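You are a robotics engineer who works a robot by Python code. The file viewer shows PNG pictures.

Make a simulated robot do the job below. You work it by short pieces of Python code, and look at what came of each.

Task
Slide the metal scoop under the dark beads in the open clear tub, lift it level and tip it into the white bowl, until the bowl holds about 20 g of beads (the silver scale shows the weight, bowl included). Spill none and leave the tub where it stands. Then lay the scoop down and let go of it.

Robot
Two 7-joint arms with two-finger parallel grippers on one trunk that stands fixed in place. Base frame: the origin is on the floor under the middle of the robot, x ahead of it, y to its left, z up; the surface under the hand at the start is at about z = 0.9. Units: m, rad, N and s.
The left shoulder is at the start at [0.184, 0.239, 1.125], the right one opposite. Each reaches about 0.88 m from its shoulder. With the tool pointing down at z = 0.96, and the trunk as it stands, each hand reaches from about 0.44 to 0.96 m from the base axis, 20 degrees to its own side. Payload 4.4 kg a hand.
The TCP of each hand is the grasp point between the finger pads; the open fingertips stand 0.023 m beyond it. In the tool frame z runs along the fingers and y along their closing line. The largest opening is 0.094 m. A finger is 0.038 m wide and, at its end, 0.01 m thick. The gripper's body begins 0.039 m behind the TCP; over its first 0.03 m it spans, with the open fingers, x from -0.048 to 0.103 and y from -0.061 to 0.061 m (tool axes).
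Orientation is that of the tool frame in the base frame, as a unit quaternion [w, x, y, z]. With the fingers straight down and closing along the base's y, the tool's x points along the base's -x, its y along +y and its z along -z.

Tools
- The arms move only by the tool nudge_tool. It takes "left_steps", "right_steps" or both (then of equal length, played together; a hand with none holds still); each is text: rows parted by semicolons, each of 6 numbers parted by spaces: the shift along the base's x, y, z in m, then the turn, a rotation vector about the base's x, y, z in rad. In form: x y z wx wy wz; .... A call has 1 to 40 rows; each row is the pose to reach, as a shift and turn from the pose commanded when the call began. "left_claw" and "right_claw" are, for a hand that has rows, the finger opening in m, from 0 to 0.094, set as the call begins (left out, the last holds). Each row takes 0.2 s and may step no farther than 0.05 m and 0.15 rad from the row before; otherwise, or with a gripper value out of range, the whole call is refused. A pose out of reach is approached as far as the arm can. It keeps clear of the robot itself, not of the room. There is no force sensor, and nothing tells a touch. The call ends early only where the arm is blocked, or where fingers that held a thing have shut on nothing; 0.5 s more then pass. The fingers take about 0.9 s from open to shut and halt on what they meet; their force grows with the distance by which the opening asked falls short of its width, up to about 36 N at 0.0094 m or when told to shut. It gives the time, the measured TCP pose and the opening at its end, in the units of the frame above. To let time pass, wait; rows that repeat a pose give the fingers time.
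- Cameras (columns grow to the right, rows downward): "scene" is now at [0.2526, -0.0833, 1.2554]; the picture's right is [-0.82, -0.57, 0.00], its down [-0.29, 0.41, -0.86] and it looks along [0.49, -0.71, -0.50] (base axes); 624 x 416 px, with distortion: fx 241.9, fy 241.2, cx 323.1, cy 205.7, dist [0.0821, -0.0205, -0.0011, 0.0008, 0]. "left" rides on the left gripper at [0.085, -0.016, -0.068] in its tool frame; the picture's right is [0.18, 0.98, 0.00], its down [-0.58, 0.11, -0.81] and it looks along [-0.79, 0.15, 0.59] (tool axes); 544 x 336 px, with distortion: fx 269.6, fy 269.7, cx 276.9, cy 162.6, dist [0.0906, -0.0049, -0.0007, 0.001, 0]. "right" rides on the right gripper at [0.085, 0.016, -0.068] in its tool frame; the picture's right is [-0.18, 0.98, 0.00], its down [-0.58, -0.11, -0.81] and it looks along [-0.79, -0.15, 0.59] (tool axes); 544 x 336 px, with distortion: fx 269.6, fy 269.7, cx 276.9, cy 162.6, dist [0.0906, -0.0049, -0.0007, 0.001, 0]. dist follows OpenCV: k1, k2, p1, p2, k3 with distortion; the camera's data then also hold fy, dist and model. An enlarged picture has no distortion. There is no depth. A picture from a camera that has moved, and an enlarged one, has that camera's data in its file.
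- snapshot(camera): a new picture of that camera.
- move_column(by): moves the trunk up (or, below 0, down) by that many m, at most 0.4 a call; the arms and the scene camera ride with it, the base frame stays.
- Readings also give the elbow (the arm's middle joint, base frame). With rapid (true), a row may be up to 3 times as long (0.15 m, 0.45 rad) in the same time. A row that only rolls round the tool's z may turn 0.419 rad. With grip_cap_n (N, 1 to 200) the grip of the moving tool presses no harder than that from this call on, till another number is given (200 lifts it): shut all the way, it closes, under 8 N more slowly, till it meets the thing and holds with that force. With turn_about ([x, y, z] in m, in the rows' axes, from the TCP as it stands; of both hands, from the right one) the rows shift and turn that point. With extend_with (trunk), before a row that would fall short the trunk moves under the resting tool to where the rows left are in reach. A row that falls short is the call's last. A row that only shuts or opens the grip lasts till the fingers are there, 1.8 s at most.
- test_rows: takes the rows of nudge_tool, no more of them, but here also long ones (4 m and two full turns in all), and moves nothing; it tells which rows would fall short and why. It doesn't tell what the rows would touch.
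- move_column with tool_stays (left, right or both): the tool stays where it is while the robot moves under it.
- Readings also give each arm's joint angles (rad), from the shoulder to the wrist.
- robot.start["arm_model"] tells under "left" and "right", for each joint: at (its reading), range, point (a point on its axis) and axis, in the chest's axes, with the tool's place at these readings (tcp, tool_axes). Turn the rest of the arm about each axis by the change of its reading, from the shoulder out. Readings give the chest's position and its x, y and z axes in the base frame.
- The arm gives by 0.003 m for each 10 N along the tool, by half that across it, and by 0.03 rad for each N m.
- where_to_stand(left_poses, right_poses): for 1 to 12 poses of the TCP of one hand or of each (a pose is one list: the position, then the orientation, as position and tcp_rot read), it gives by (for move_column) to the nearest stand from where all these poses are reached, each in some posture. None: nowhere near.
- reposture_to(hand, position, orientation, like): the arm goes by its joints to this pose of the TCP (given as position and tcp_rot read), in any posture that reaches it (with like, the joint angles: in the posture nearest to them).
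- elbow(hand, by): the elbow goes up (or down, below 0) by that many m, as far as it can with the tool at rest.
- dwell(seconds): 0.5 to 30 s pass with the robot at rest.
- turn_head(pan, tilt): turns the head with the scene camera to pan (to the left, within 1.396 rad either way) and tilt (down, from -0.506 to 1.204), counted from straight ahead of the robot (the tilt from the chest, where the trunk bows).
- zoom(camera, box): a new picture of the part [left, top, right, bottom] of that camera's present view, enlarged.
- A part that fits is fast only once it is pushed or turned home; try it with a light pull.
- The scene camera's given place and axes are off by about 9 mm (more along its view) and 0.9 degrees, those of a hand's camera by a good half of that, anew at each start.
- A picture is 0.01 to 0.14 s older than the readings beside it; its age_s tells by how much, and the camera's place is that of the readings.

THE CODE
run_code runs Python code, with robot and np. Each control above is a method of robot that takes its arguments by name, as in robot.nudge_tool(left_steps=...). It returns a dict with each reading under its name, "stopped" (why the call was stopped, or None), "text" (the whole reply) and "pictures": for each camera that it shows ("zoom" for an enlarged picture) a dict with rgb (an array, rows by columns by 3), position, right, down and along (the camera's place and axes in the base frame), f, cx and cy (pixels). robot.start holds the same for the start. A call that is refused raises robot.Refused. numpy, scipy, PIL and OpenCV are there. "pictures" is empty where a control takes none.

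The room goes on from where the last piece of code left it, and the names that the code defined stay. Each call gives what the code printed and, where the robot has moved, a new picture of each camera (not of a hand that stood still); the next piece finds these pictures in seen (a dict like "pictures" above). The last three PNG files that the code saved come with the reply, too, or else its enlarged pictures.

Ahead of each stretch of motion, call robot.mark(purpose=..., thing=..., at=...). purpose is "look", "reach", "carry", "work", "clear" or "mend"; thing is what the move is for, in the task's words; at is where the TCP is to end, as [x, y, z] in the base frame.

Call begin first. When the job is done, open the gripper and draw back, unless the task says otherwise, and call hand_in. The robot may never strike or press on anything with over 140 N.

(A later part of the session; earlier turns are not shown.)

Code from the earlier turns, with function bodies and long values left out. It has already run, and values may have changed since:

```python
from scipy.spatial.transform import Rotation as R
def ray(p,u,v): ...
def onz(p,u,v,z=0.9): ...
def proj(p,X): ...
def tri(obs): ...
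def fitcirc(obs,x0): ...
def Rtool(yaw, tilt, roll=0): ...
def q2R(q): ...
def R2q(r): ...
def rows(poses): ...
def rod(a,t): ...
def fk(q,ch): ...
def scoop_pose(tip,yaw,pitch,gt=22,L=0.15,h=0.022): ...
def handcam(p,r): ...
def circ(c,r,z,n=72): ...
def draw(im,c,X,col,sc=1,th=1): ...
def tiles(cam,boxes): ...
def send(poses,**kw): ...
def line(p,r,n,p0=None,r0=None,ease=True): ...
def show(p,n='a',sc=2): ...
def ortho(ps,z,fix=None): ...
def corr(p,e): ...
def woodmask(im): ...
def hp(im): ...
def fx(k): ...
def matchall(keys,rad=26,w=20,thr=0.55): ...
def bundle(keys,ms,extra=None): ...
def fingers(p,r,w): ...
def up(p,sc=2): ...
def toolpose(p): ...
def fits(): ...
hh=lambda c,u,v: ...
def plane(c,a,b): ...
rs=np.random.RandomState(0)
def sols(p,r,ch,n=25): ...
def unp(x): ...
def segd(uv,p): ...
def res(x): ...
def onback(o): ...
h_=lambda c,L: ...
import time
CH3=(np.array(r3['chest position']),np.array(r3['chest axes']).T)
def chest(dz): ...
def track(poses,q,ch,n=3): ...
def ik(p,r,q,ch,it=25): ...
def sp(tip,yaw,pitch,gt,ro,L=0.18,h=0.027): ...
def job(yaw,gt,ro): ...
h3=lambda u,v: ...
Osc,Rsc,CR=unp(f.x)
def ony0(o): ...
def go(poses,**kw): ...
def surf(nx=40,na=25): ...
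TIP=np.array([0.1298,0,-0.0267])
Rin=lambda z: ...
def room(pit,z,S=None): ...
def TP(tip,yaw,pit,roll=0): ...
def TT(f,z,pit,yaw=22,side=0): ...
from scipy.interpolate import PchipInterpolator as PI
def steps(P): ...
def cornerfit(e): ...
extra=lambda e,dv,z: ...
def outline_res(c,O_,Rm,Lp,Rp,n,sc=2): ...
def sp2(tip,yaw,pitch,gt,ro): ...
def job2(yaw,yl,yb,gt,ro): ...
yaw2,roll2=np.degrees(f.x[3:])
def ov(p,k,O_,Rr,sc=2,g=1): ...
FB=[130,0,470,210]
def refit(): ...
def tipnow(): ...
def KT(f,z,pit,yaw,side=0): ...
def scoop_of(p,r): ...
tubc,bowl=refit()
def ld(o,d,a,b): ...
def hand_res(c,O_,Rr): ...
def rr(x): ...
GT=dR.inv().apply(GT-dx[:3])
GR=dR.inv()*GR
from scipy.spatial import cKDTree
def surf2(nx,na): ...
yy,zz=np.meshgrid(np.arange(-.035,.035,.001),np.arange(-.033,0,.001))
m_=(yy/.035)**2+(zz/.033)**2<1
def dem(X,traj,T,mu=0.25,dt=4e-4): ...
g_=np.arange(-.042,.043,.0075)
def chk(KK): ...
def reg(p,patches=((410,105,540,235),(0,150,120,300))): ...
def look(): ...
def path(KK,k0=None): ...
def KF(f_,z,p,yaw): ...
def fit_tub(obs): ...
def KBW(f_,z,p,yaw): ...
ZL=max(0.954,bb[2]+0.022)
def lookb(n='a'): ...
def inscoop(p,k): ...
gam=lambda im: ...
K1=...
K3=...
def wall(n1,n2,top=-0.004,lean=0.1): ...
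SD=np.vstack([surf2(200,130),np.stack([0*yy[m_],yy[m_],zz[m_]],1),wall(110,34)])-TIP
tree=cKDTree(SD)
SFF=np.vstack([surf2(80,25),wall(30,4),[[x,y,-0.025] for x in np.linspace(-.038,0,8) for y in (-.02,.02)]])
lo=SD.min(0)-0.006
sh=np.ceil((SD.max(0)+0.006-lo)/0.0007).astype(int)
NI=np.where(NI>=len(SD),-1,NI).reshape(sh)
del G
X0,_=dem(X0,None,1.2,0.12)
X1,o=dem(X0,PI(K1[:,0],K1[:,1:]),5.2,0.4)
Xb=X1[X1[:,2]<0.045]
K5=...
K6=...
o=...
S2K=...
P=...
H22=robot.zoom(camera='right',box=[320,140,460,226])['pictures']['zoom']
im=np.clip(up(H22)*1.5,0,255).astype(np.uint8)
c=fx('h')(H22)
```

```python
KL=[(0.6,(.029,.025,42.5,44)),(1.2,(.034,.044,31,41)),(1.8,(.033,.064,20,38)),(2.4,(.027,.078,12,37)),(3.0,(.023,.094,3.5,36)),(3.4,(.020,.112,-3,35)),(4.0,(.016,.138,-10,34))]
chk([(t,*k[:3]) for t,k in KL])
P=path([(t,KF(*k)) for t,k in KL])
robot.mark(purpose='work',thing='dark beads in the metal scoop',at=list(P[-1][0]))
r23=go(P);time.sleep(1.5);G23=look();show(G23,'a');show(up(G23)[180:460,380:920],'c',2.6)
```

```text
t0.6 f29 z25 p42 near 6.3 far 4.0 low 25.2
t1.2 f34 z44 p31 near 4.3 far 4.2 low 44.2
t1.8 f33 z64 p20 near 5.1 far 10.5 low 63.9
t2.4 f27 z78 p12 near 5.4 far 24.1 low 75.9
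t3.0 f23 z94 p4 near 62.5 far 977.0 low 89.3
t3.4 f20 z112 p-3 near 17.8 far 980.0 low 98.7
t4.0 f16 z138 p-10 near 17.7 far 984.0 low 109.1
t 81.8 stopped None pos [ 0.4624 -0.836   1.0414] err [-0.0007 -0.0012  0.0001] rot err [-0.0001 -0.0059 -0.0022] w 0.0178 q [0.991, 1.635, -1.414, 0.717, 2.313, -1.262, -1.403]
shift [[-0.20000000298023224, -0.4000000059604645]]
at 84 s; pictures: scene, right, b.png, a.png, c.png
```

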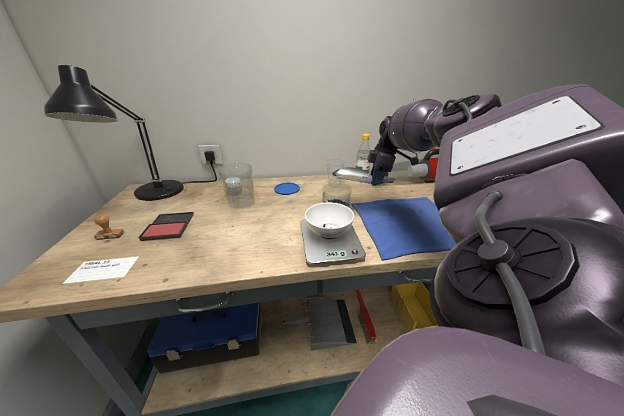

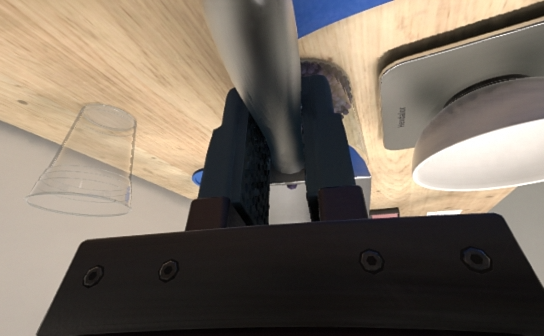

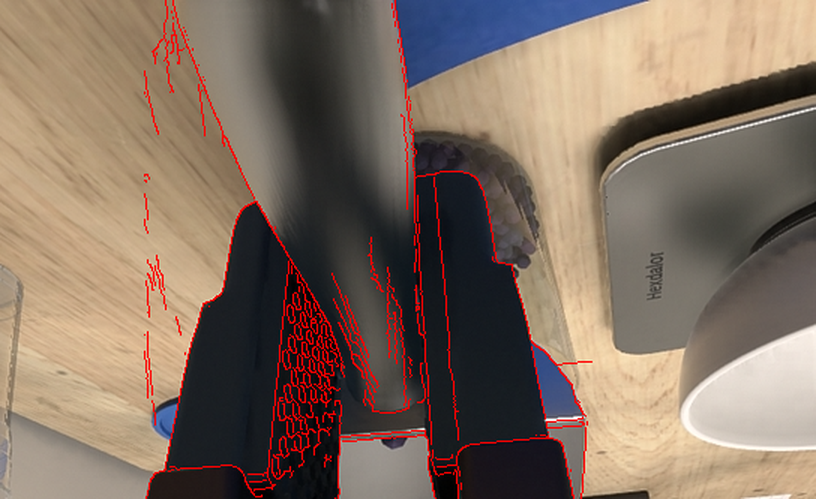

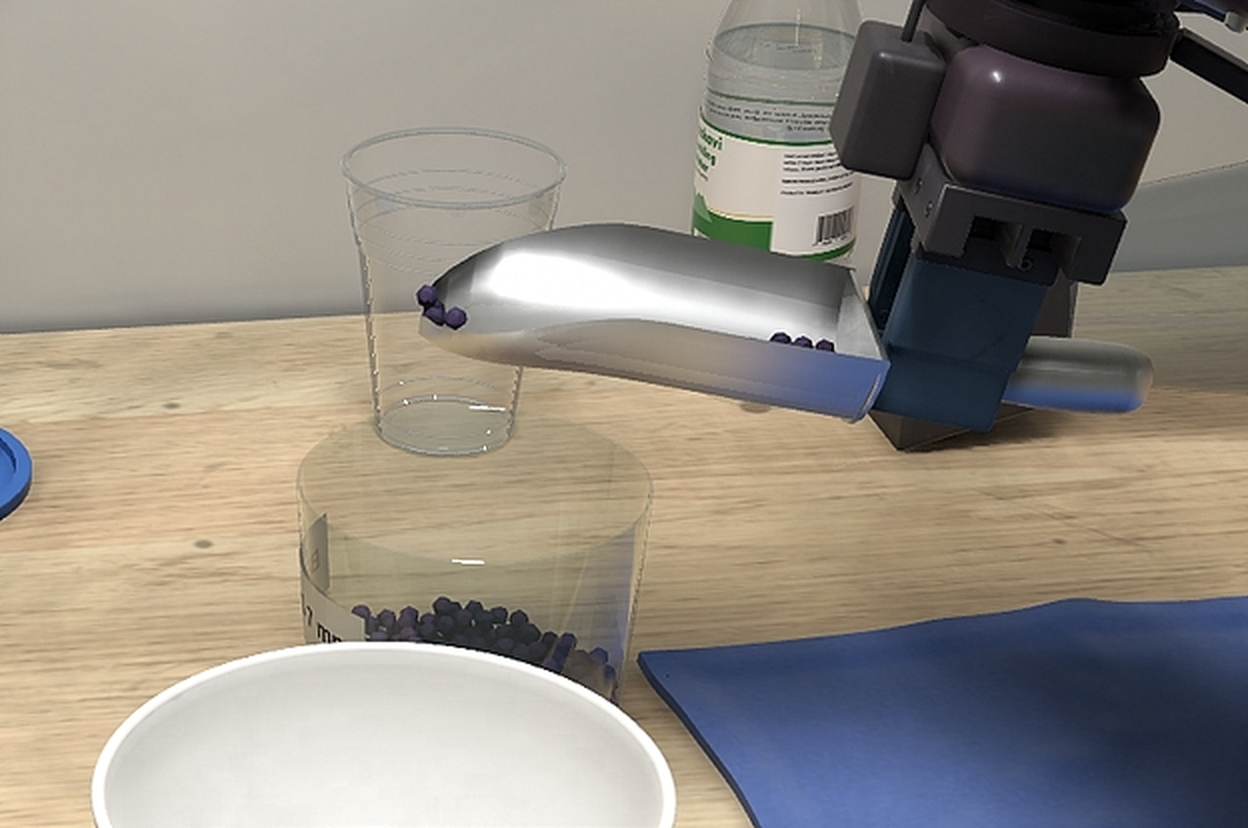

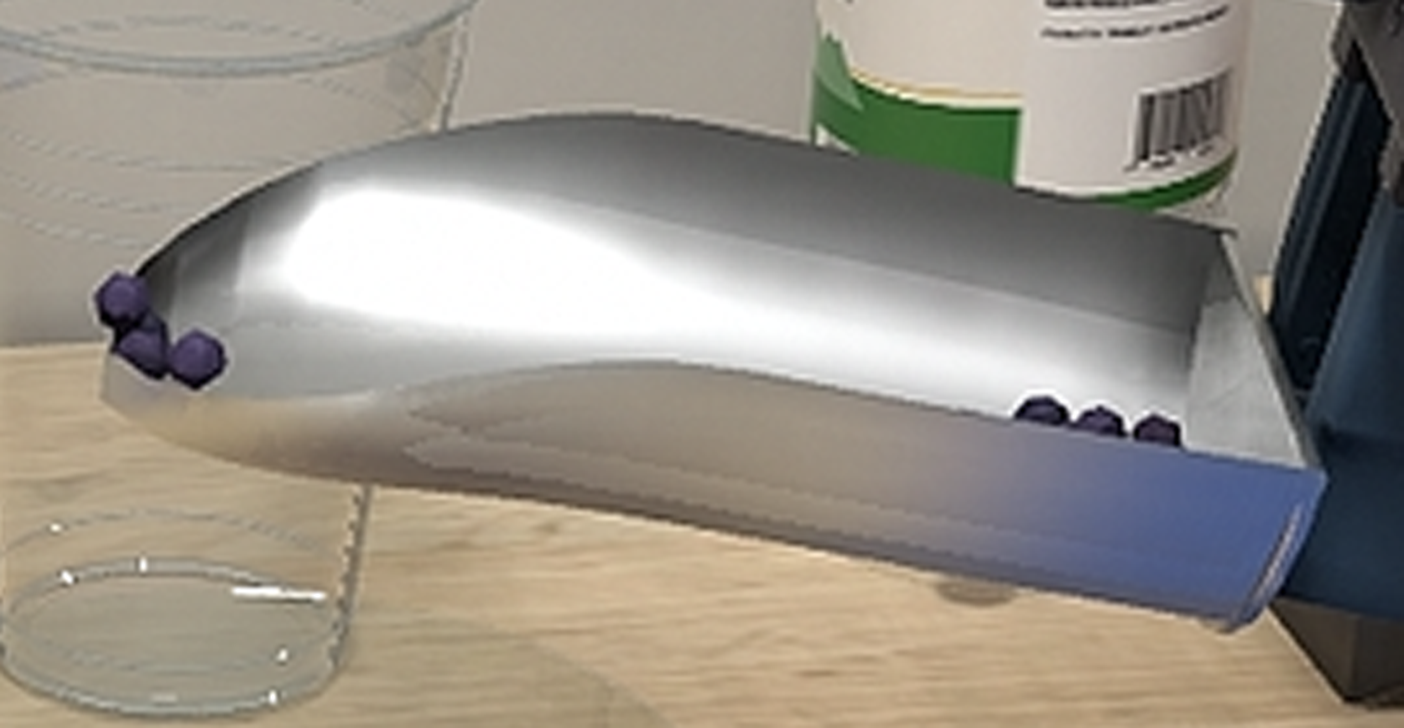

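```python
k0=tipnow();kb=KBW(.008,1.036,-8,45)
P=path([(0.4,k0+(kb-k0)*0.05),(1.4,k0+(kb-k0)*0.55),(2.4,kb),(3.2,KBW(.008,1.006,0,46)),(4.2,KBW(.008,.989,10,47)),(5.2,KBW(.008,.974,21,48)),(5.8,KBW(.008,.962,31,50)),(6.4,KBW(.008,.954,42,54))])
robot.mark(purpose='carry',thing='dark beads to the white bowl',at=list(P[-1][0]))
r24=go(P);time.sleep(1.0);B24=lookb();show(gam(up(B24)[170:400,470:720]),'b',4)
```

```text
t 90.6 stopped None pos [ 0.4487 -0.669   1.0753] err [-0.0017  0.      0.0018] rot err [ 0.0084 -0.0039  0.0006] w 0.0178 q [1.021, 1.744, -1.203, 1.658, 1.267, -1.744, -0.756]
at 91 s; pictures: scene, right, a.png, b.png
```

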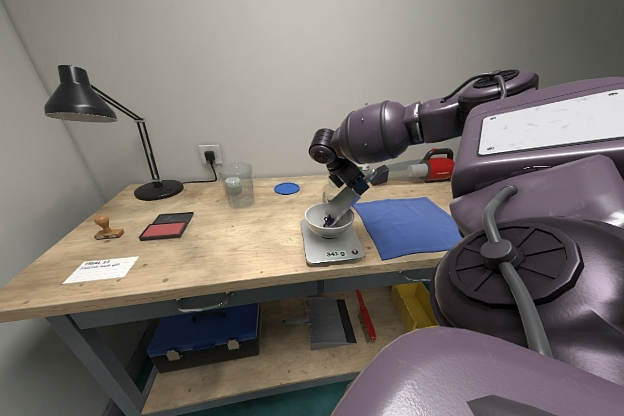

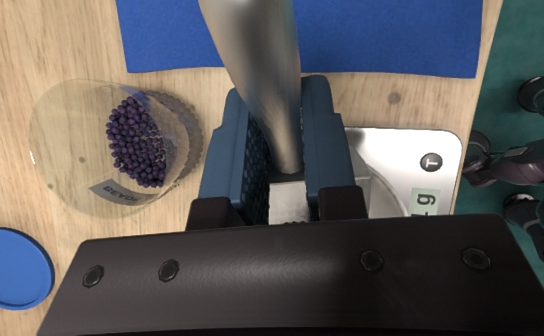

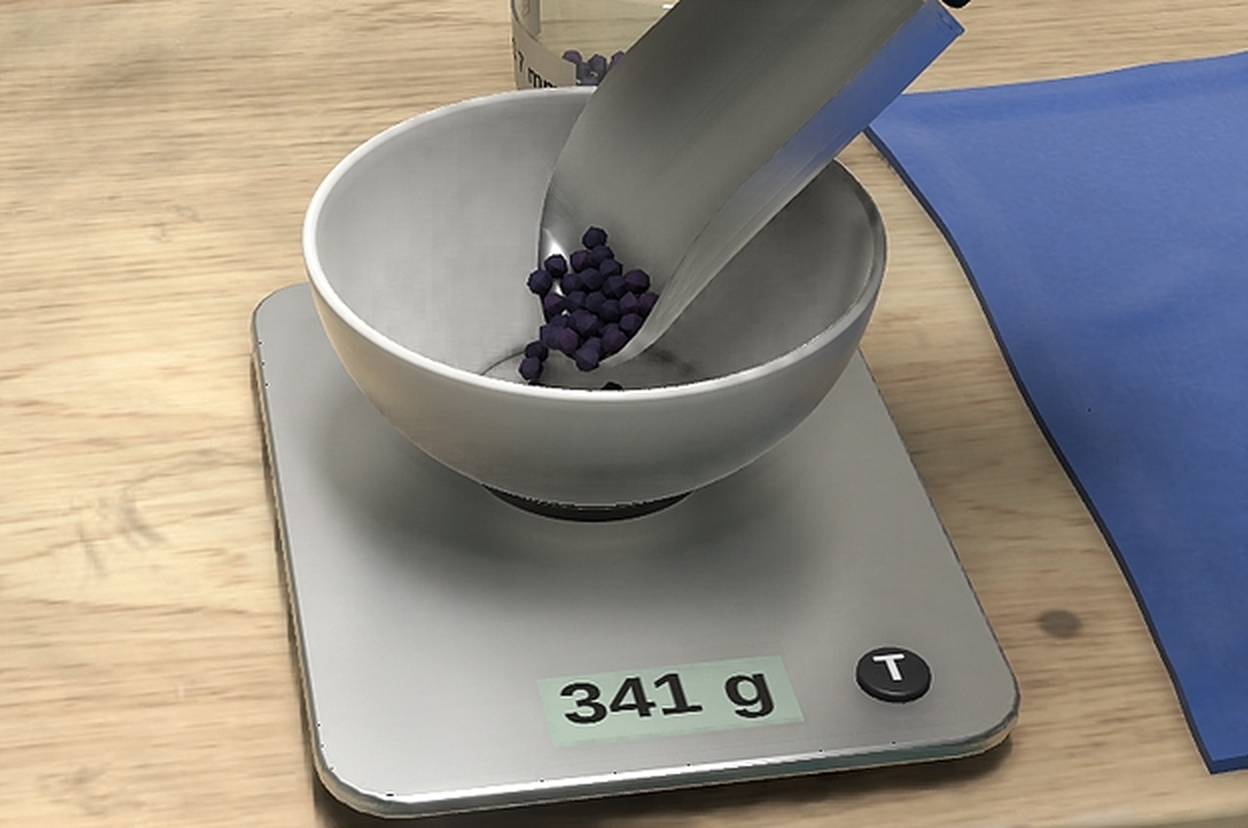

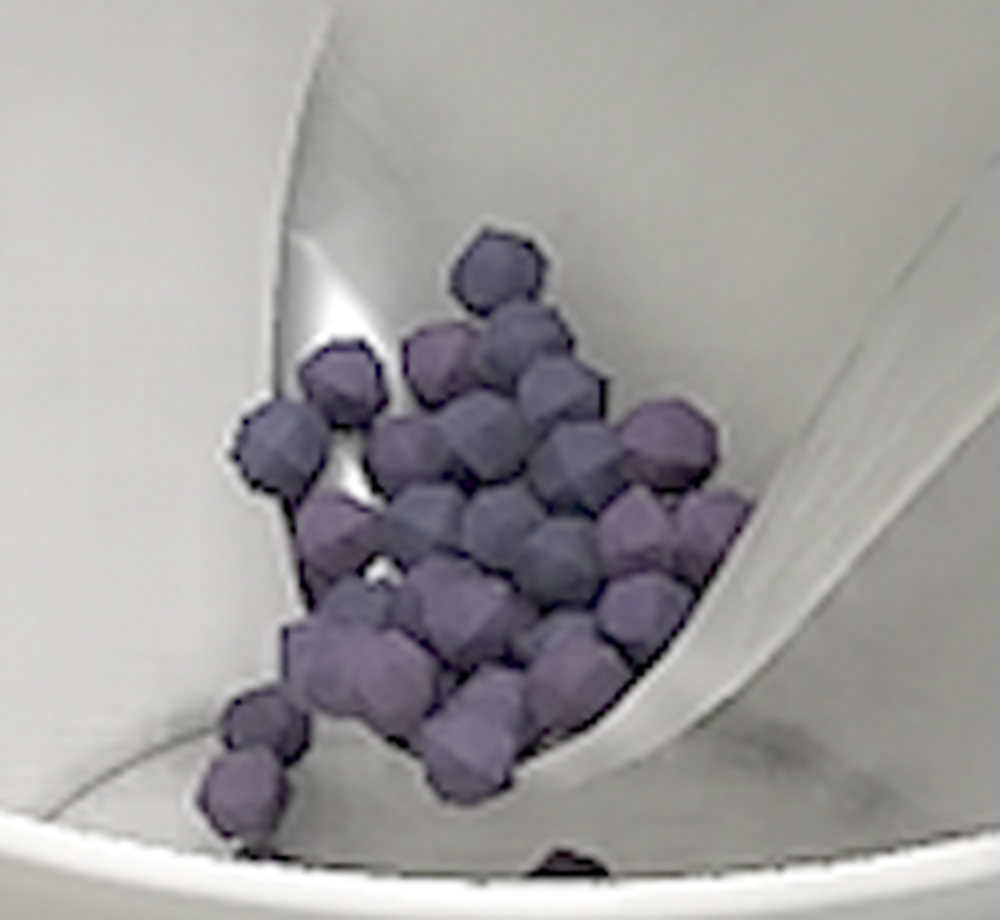

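```python
KP=KBW(-.006,ZL,78,78)
P=path([(1.0,KBW(.001,ZL,59,63)),(2.4,KP)])
robot.mark(purpose='work',thing='dark beads into the white bowl',at=list(P[-1][0]))
r25=go(P);time.sleep(2.5);B25=lookb()
```

```text
t 93.7 stopped None pos [ 0.499  -0.6105  1.1077] err [0.0001 0.0004 0.0013] rot err [ 0.0053  0.0025 -0.0054] w 0.0178 q [1.534, 1.567, -1.84, 1.836, 0.735, -2.014, -0.803]
at 94 s; pictures: scene, right, a.png
```

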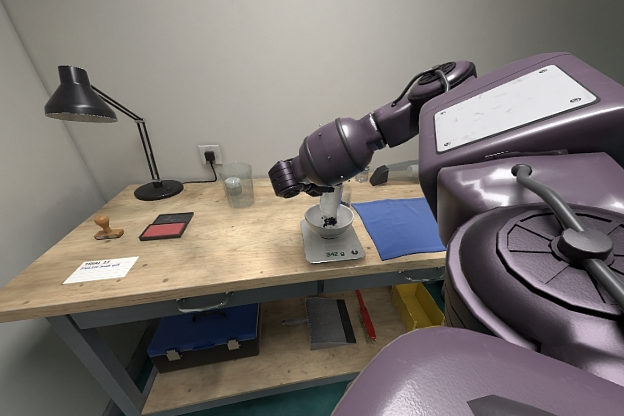

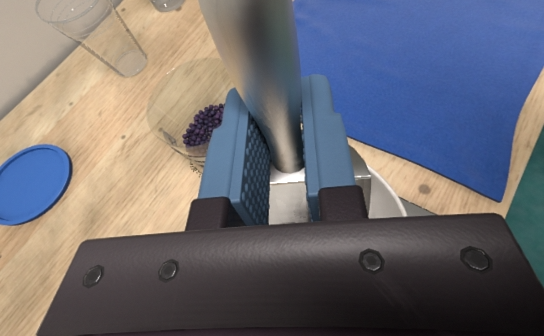

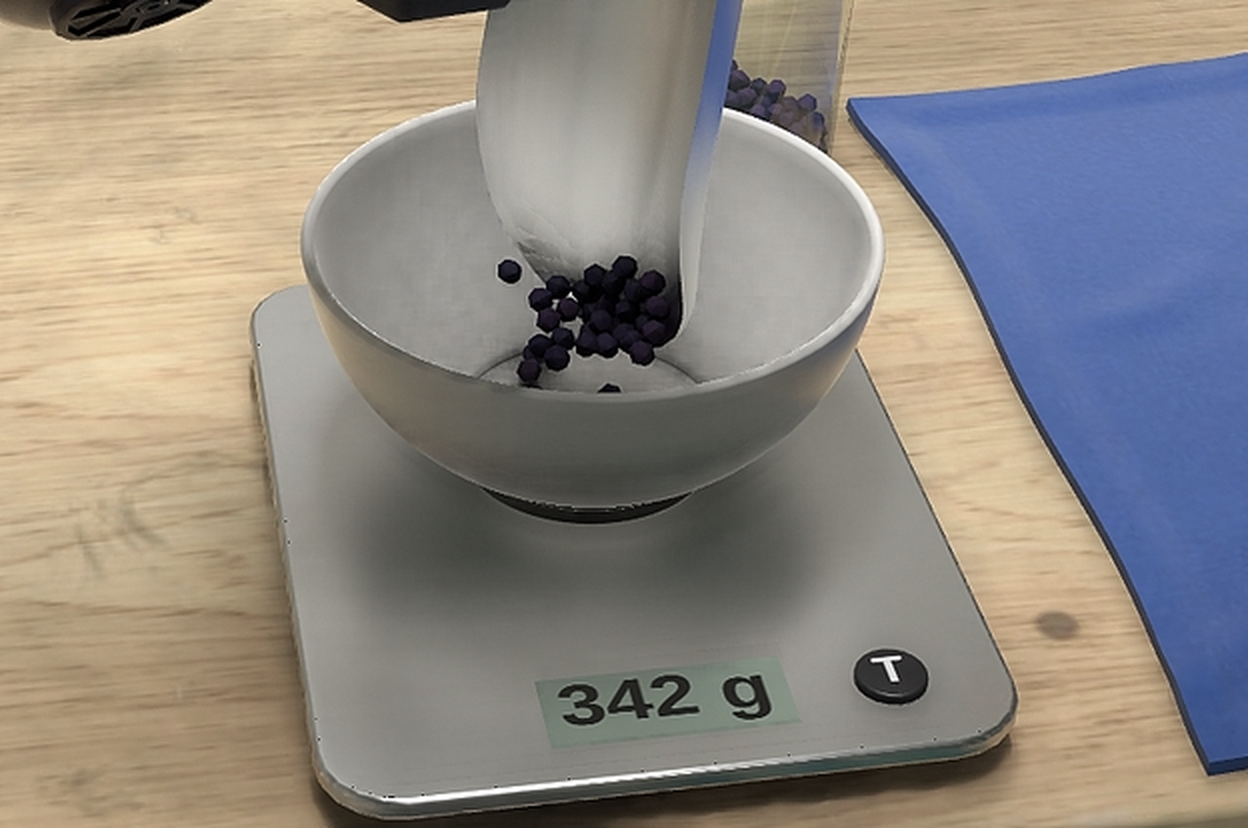

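```python
B25b=lookb()
```

```text
at 94 s; pictures: a.png
```

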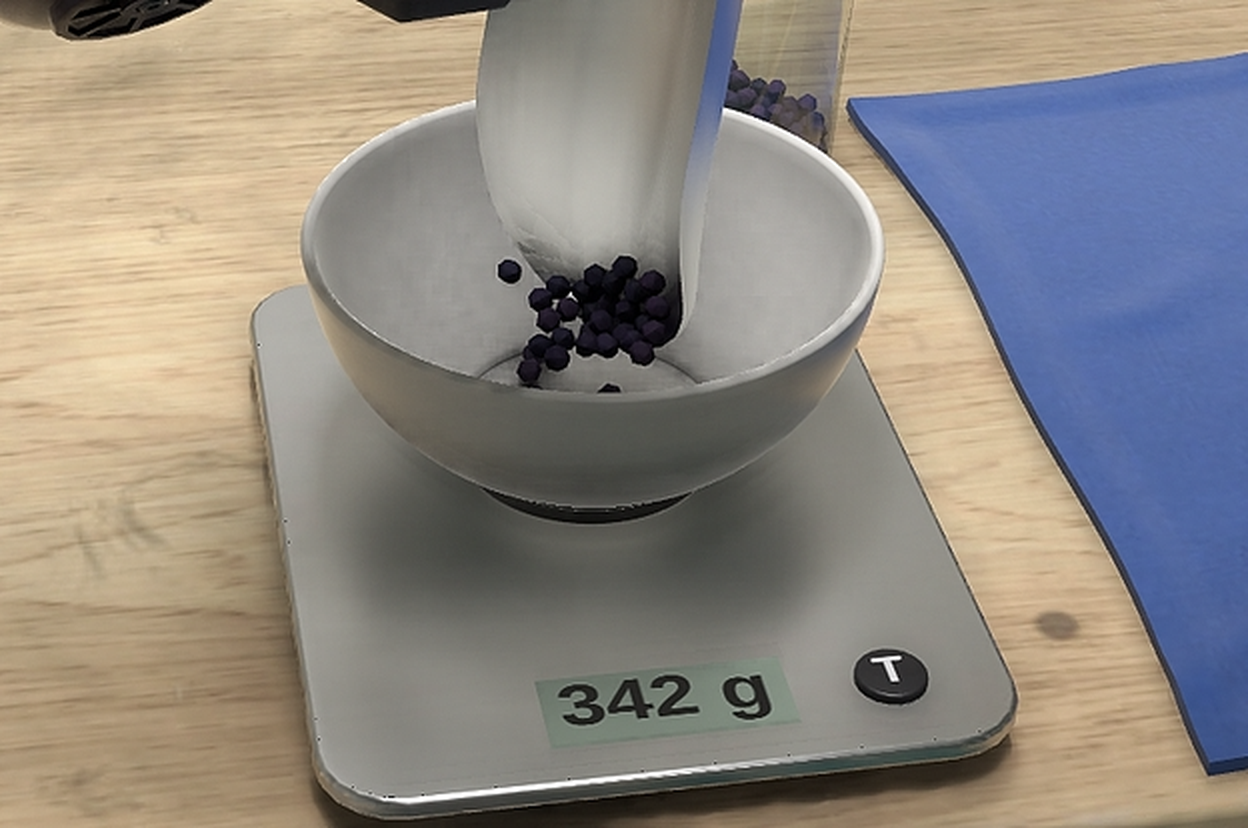

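```python
KP2=KBW(-.010,ZL,85,85)
P=path([(1.0,KP2)],KP)
robot.mark(purpose='work',thing='dark beads into the white bowl',at=list(P[-1][0]))
r26=go(P);KP=KP2;robot.dwell(seconds=1.5);B26=lookb()
```

```text
t 95.8 stopped None pos [ 0.5    -0.5979  1.1068] err [-0.0016 -0.0014  0.0008] rot err [ 0.0067 -0.0004  0.0008] w 0.0178 q [1.67, 1.532, -2.063, 1.901, 0.63, -2.007, -0.757]
at 97 s; pictures: scene, right, a.png
```

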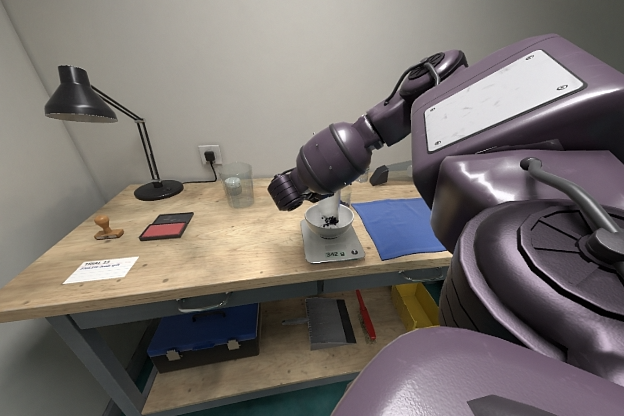

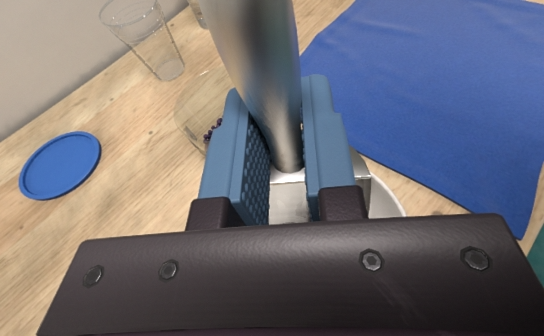

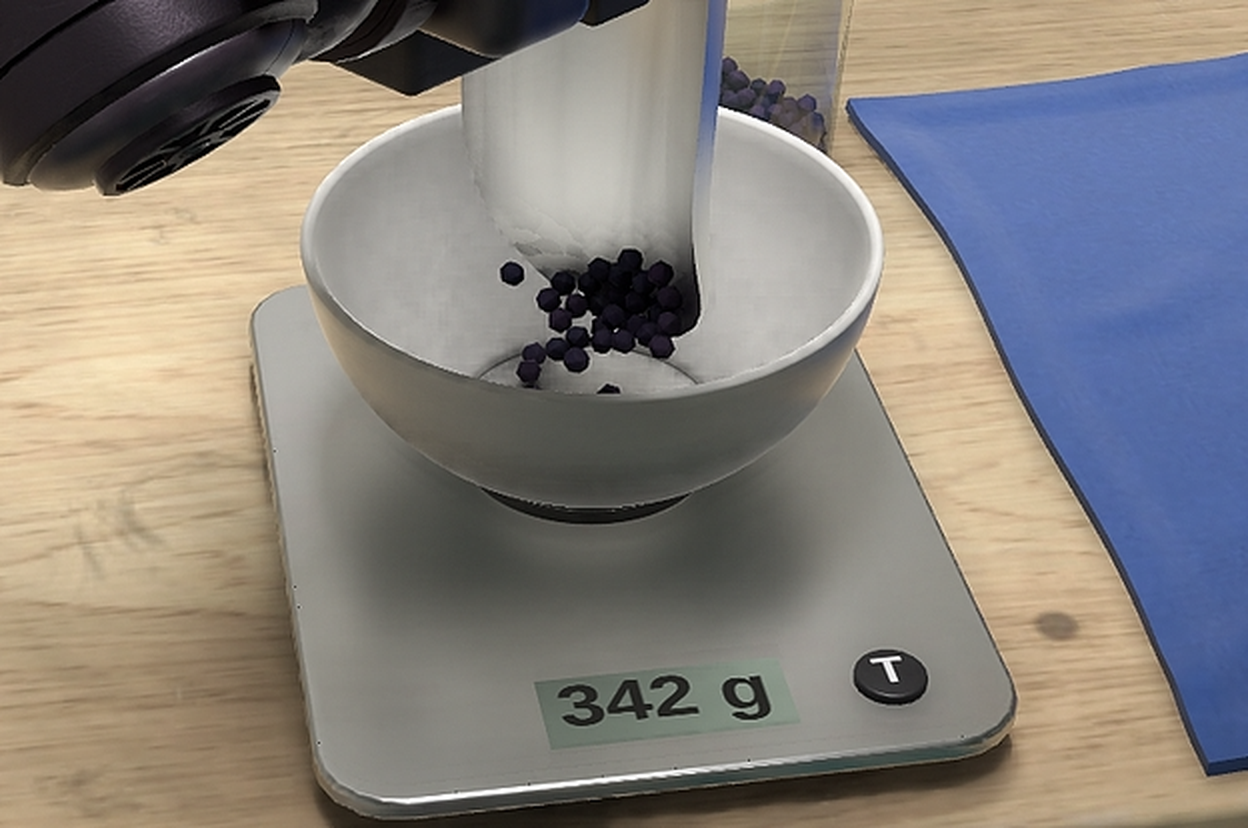

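```python
def shake(k,amp,n,k0=None):
    P=[];fv=np.array([np.cos(np.radians(k[3])),np.sin(np.radians(k[3])),0]);seq=[1,-1]*n+[0]
    for i,a in enumerate(seq):
        kk=k if k0 is None else k0+(k-k0)*(i+1)/len(seq)
        P.append(TP(kk[:3]+fv*amp*a,*kk[3:]))
    return P
P=shake(KP,0.005,2)
robot.mark(purpose='work',thing='dark beads into the white bowl',at=list(P[-1][0]))
r27=go(P);time.sleep(2.5);B27=lookb()
```

```text
t 98.9 stopped None pos [ 0.5012 -0.5975  1.1063] err [-0.0004 -0.001   0.0003] rot err [ 0.0027 -0.0024  0.0027] w 0.0178 q [1.716, 1.52, -2.122, 1.899, 0.646, -2.0, -0.733]
at 99 s; pictures: scene, a.png
```

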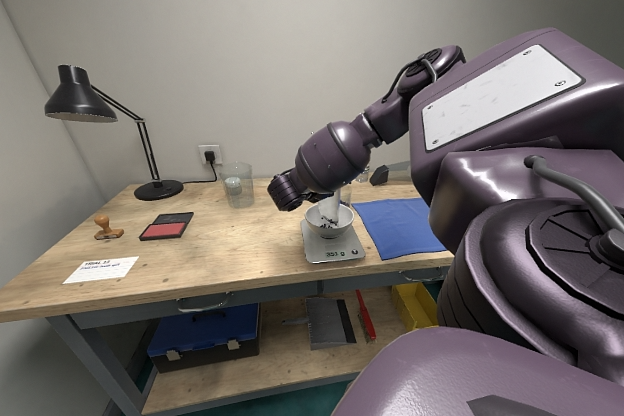

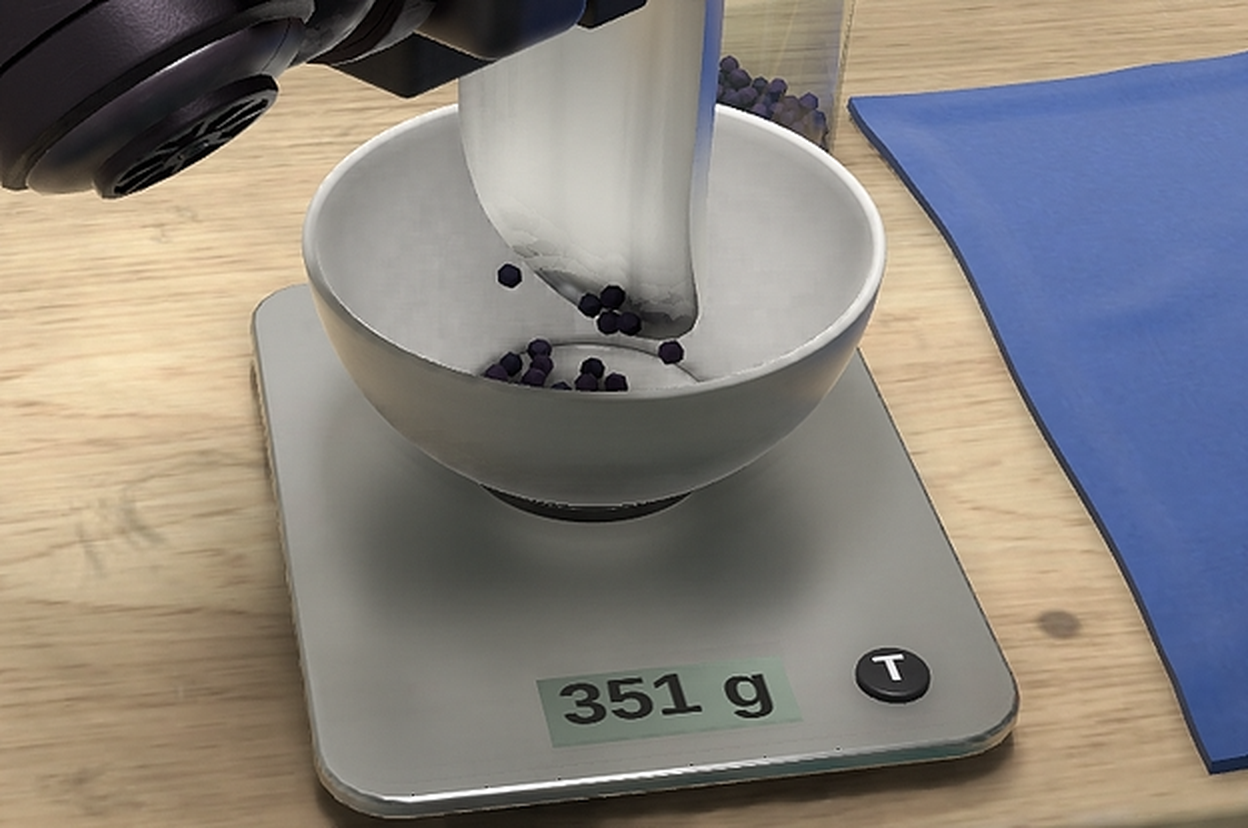

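```python
KP2=KBW(-.012,ZL+.003,96,99)
P=path([(0.8,KP2)],KP)+shake(KP2,0.007,2)
robot.mark(purpose='work',thing='dark beads into the white bowl',at=list(P[-1][0]))
r28=go(P)
if r28: KP=KP2
time.sleep(2.5);B28=lookb()
```

```text
t 102.1 stopped None pos [ 0.4955 -0.5711  1.1051] err [-0.0014 -0.0011  0.0012] rot err [0.0037 0.0031 0.0003] w 0.0178 q [1.906, 1.421, -2.489, 2.025, 0.469, -2.009, -0.59]
at 102 s; pictures: scene, right, a.png
```

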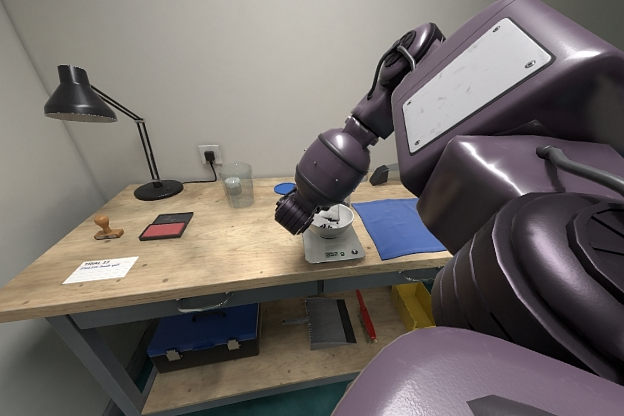

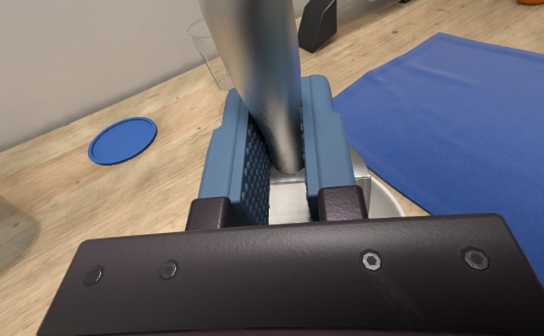

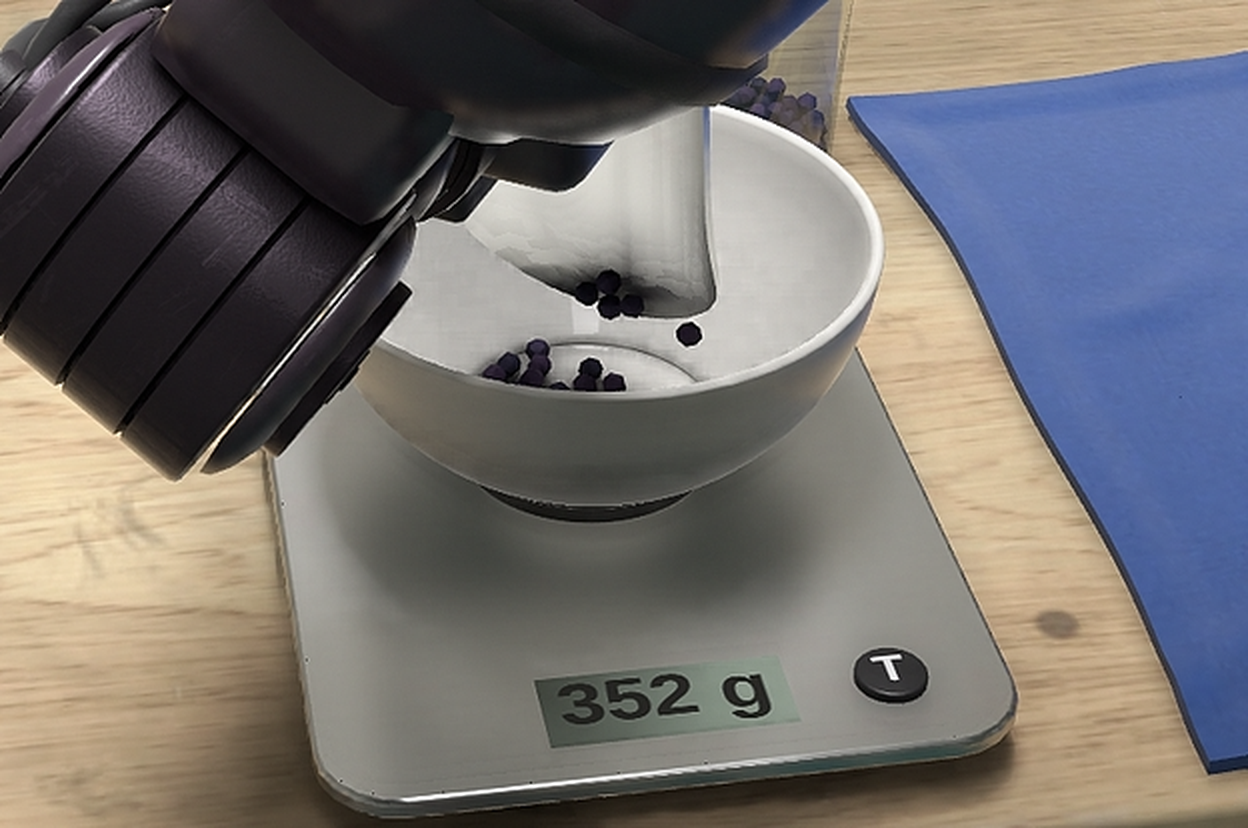

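```python
for p,y in [(96,105),(100,112),(105,120),(110,125),(115,130),(120,135)]:
    k=KBW(-.012,ZL+.006,p,y);P=path([(1.2,k)],KP)
    o=track(P,np.array(r28['right_joint angles']),CH3,2)[-1];x,Rm,Pj,Ax=fk(o[0],CH3)
    print(p,y,robot.test_rows(right_steps=rows(P+shake(k,0.018,2)))['text'],np.round(o[0],2),Pj[5],Pj[3])
```

```text
96 105 every row is in reach [ 1.47  1.6  -1.93  2.08  0.14 -2.01 -0.86] [ 0.45   -0.4155  1.0915] [ 0.2401 -0.5829  1.3115]
100 112 right hand would fall short: row 7, 9 (row 7: joint 3, 6 at its end (1 is at the shoulder); short by 0.01 m and 0.0 rad; another posture of the arm reaches the last pose; with extend_with the robot looks for a place from which the rows are in reach) [ 0.36  1.49 -0.64  2.12 -0.35 -1.94 -1.31] [ 0.4247 -0.4155  1.0771] [ 0.1611 -0.6108  1.1905]
105 120 right hand would fall short: row 3, 4, 5, 6, 7, 9 (row 3: joint 3, 6 at its end (1 is at the shoulder); short by 0.006 m and 0.07 rad; another posture of the arm reaches the last pose; with extend_with the robot looks for a place from which the rows are in reach) [-0.    0.68  0.16  2.15 -0.94 -1.22 -1.94] [ 0.3954 -0.4192  1.0582] [ 0.0756 -0.4834  0.9395]
110 125 right hand would fall short: row 2, 3, 4, 5, 6, 7, 8, 9, 10, 11 (row 2: joint 3, 6 at its end (1 is at the shoulder); short by 0.008 m and 0.087 rad; another posture of the arm reaches the last pose; with extend_with the robot looks for a place from which the rows are in reach) [-0.08  0.71  0.13  2.16 -1.03 -1.15 -1.79] [ 0.3757 -0.4228  1.0386] [ 0.0477 -0.4936  0.9501]
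115 130 right hand would fall short: row 1, 2, 3, 4, 5, 6, 7, 8, 9, 10, 11 (row 1: joint 3, 6 at its end (1 is at the shoulder); short by 0.004 m and 0.035 rad; another posture of the arm reaches the last pose; with extend_with the robot looks for a place from which the rows are in reach) [-0.16  0.75  0.11  2.15 -1.15 -1.08 -1.62] [ 0.357  -0.4298  1.0184] [ 0.0223 -0.5021  0.9619]
120 135 right hand would fall short: row 1, 2, 3, 4, 5, 6, 7, 8, 9, 10, 11 (row 1: joint 3, 6 at its end (1 is at the shoulder); short by 0.007 m and 0.07 rad; another posture of the arm reaches the last pose; with extend_with the robot looks for a place from which the rows are in reach) [-0.22  0.76  0.1   2.13 -1.31 -1.03 -1.43] [ 0.3399 -0.44    0.9978] [ 0.0001 -0.506   0.9713]
at 102 s; pictures: scene
```

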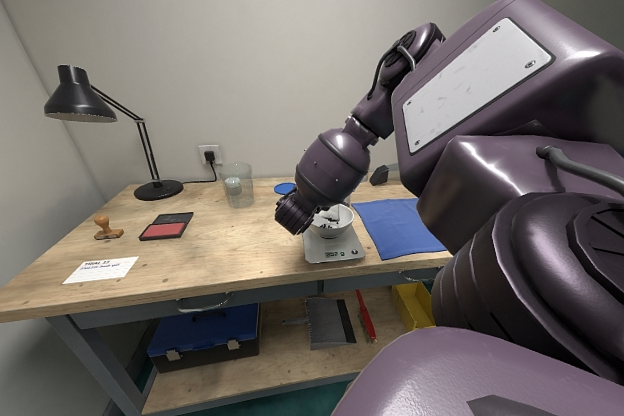

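```python
def shake2(k,amp,az,n):
    fv=np.array([np.cos(np.radians(k[3])),np.sin(np.radians(k[3])),0])*amp+[0,0,az]
    return [TP(k[:3]+fv*a,*k[3:]) for a in [-1]+[1,-1]*n+[0]]
KP2=KBW(-.012,ZL+.004,94,98)
P=shake2(KP2,0.017,0.006,2);print(steps(P).max(0))
robot.mark(purpose='work',thing='dark beads into the white bowl',at=list(P[-1][0]))
r29=go(P)
if r29: KP=KP2
time.sleep(2.5);B29=lookb()
```

```text
[0.0361 0.039 ]
t 103.8 stopped None pos [ 0.4981 -0.5779  1.1085] err [-0.     -0.0029  0.0023] rot err [ 0.0033 -0.0022 -0.0042] w 0.0178 q [1.836, 1.48, -2.36, 2.016, 0.436, -2.009, -0.667]
at 104 s; pictures: scene, right, a.png
```

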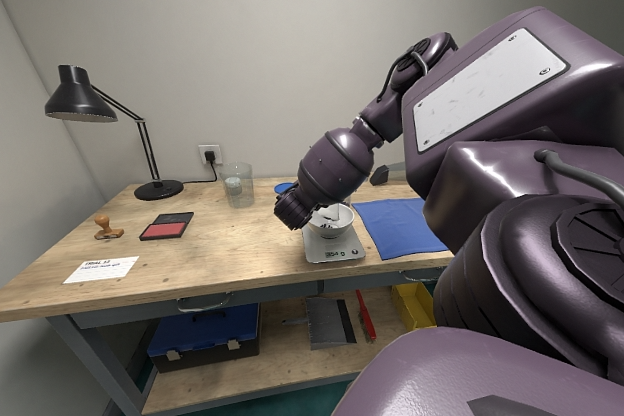

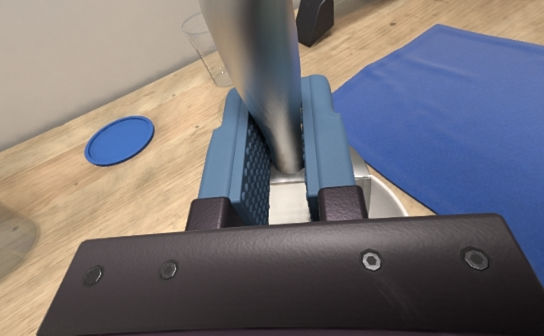

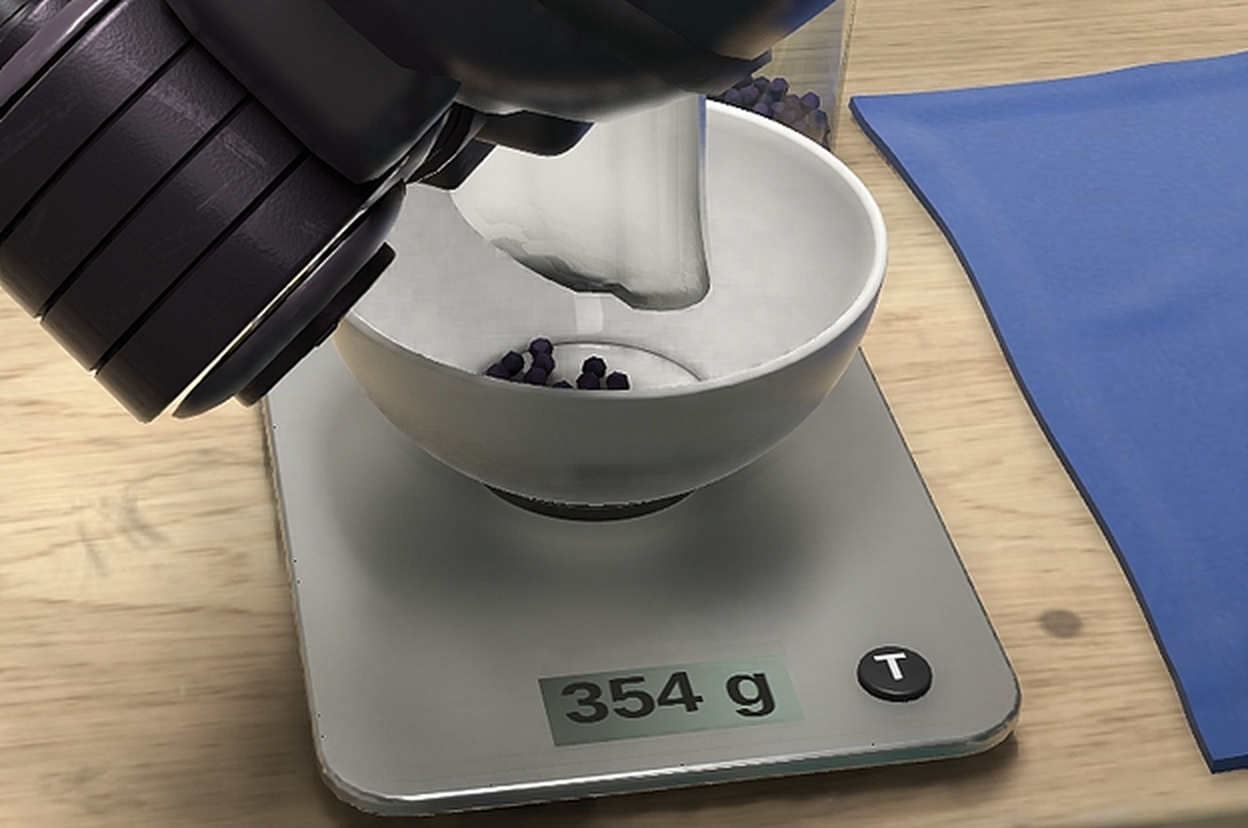

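```python
RL=R.from_euler('ZYX',[-46.4,0,roll2],degrees=True);lR=RL*Rtool(0,0)
lp=Osc+RL.apply([-0.018-0.012,0,-0.004]);lp[2]=0.933
Rs_=lR*GR.inv();kl=np.r_[lp+Rs_.apply(TIP-GT),Rs_.as_euler('ZYX',degrees=True)];print(lp,kl)
P=path([(0.4,KBW(-.011,0.962,90,94)),(1.4,KBW(-.003,0.985,71,76)),(2.4,KBW(.006,1.02,50,57)),(3.6,np.array([0.60,-0.565,1.045,25,27,-1])),(4.8,np.array([0.735,-0.50,1.03,-13,9,-5])),(6.0,kl+[-0.018,0.006,0.06,4,0.5,1]),(6.8,kl+[-0.002,0.002,0.012,0,0,0]),(7.2,kl+[0,0,0.003,0,0,0]),(7.6,kl)],KP)
print(steps(P).max(0))
cl=[]
for p,r in P:
    O_,Rr=scoop_of(p,r);X=O_+Rr.apply(SFF);cl.append(np.hypot(np.linalg.norm(X[:,:2]-bowl[:2],axis=1)-bowl[3],X[:,2]-bowl[2]).min())
print('least gap to bowl rim',min(cl))
if min(cl)>0.015 and steps(P).max(0)[0]<0.05 and steps(P).max(0)[1]<0.15:
    robot.mark(purpose='carry',thing='metal scoop',at=list(lp))
    r30=go(P)
    h=robot.zoom(camera='right',box=FB)['pictures']['zoom'];show(h,'a')
    show(robot.zoom(camera='scene',box=[160,195,264,265])['pictures']['zoom'],'b')
```

```text
[ 0.7368 -0.3507  0.933 ] [  0.8366  -0.4629   0.9066 -46.7829   0.5082  -9.9524]
[0.0366 0.1265]
least gap to bowl rim 0.035955117947594734
t 112.6 stopped None pos [ 0.7357 -0.3525  0.9351] err [-0.0011 -0.0018  0.0021] rot err [-0.0044 -0.0064  0.0037] w 0.0178 q [1.571, 0.812, -1.922, 0.908, 1.96, -1.25, 1.129]
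at 113 s; pictures: scene, right, a.png, b.png
```

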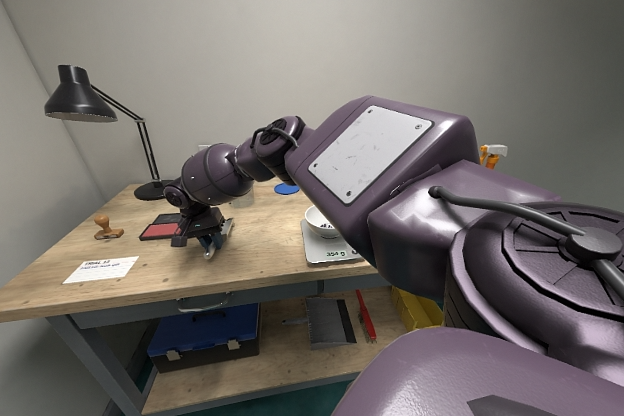

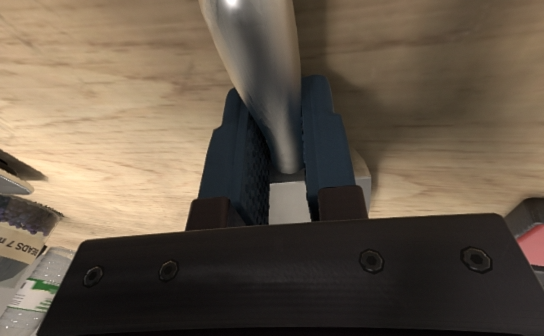

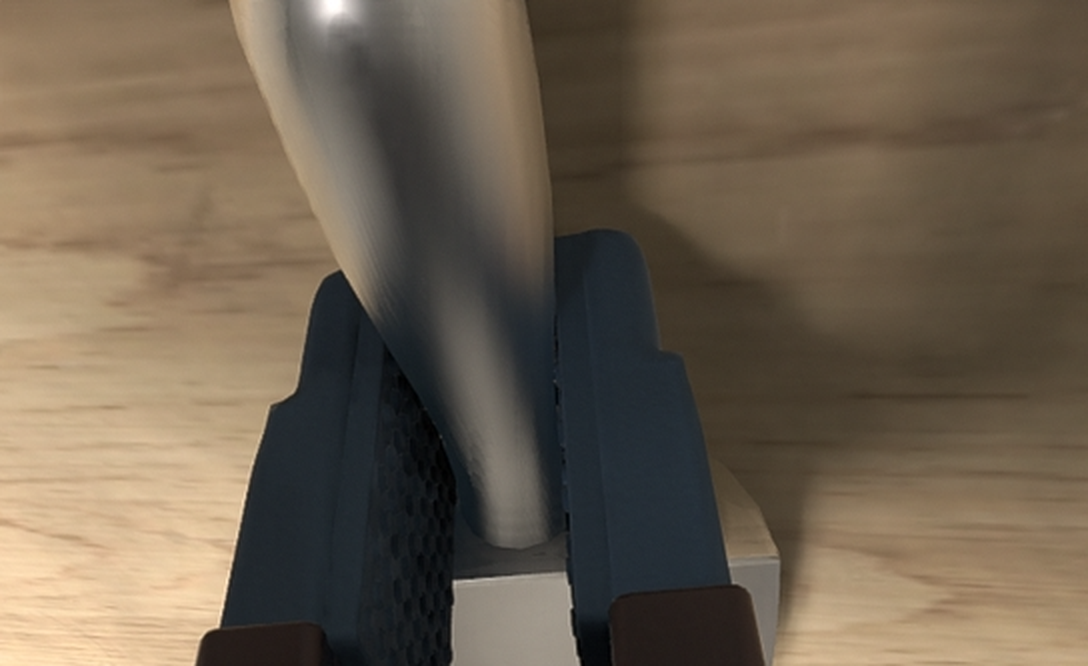

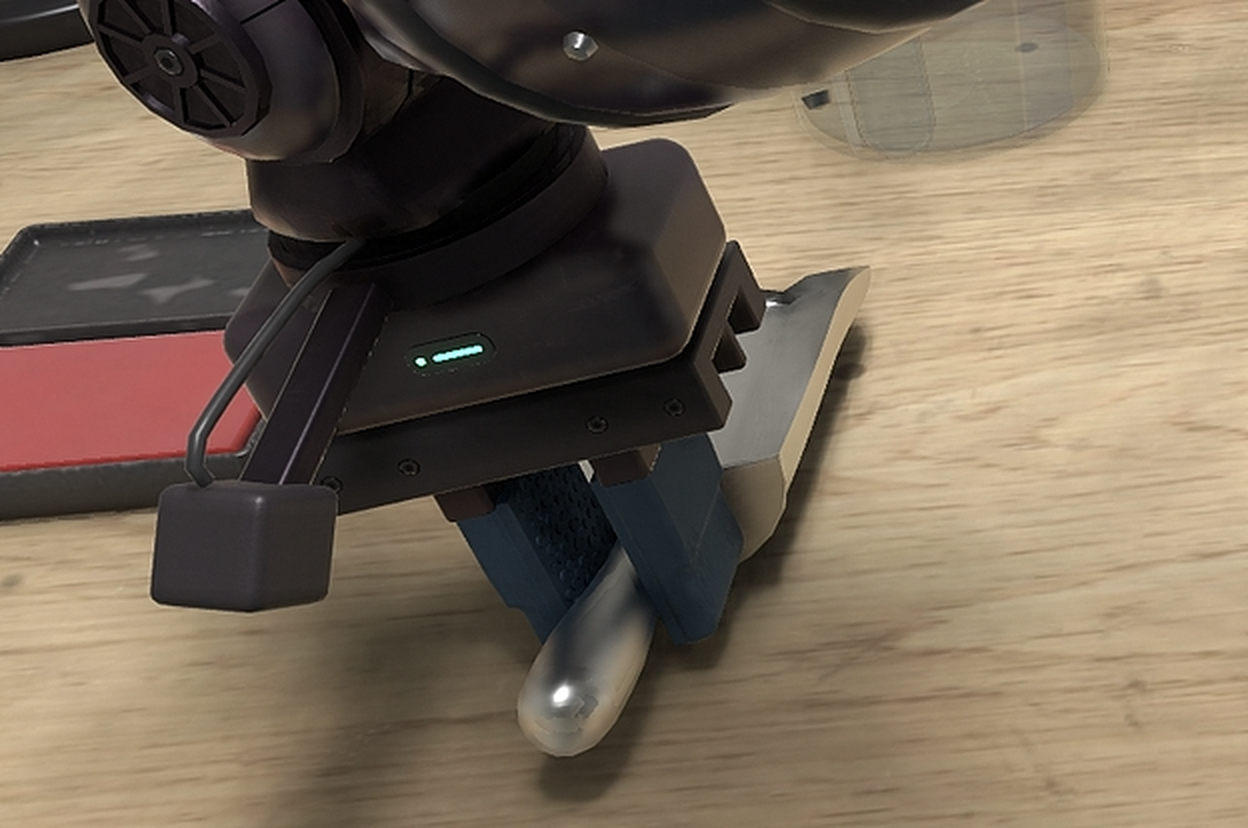

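```python
endp=np.array([0.62,-0.40,1.13]);endR=Rtool(-60,5)
robot.mark(purpose='clear',thing='metal scoop',at=list(endp))
r31=send([(lp,lR)],right_claw=0.036)
P=[(lp+RL.apply([x,0,z]),lR) for x,z in [(-0.002,0.004),(-0.005,0.018),(-0.01,0.042),(-0.018,0.072)]]
P+=line(endp,endR,6,P[-1][0],lR)
r32=go(P,right_claw=0.06)
robot.dwell(seconds=1.5)
show(robot.zoom(camera='scene',box=[280,165,436,269])['pictures']['zoom'],'a')
show(robot.zoom(camera='scene',box=[40,150,320,337])['pictures']['zoom'],'b')
show(robot.zoom(camera='right',box=[0,0,360,222])['pictures']['zoom'],'c',2.5)
```

```text
t 113.6 stopped None pos [ 0.7358 -0.3523  0.9351] err [-0.001  -0.0016  0.0021] rot err [-0.0082 -0.0002  0.0054] w 0.0357 q [1.571, 0.805, -1.922, 0.899, 1.962, -1.258, 1.127]
t 116.1 stopped None pos [ 0.6175 -0.4027  1.1299] err [-0.0025 -0.0027 -0.0001] rot err [-0.0041  0.0018  0.0006] w 0.0599 q [1.965, 1.405, -1.969, 1.672, 1.848, -1.264, 1.581]
at 118 s; pictures: scene, right, a.png, b.png, c.png
```

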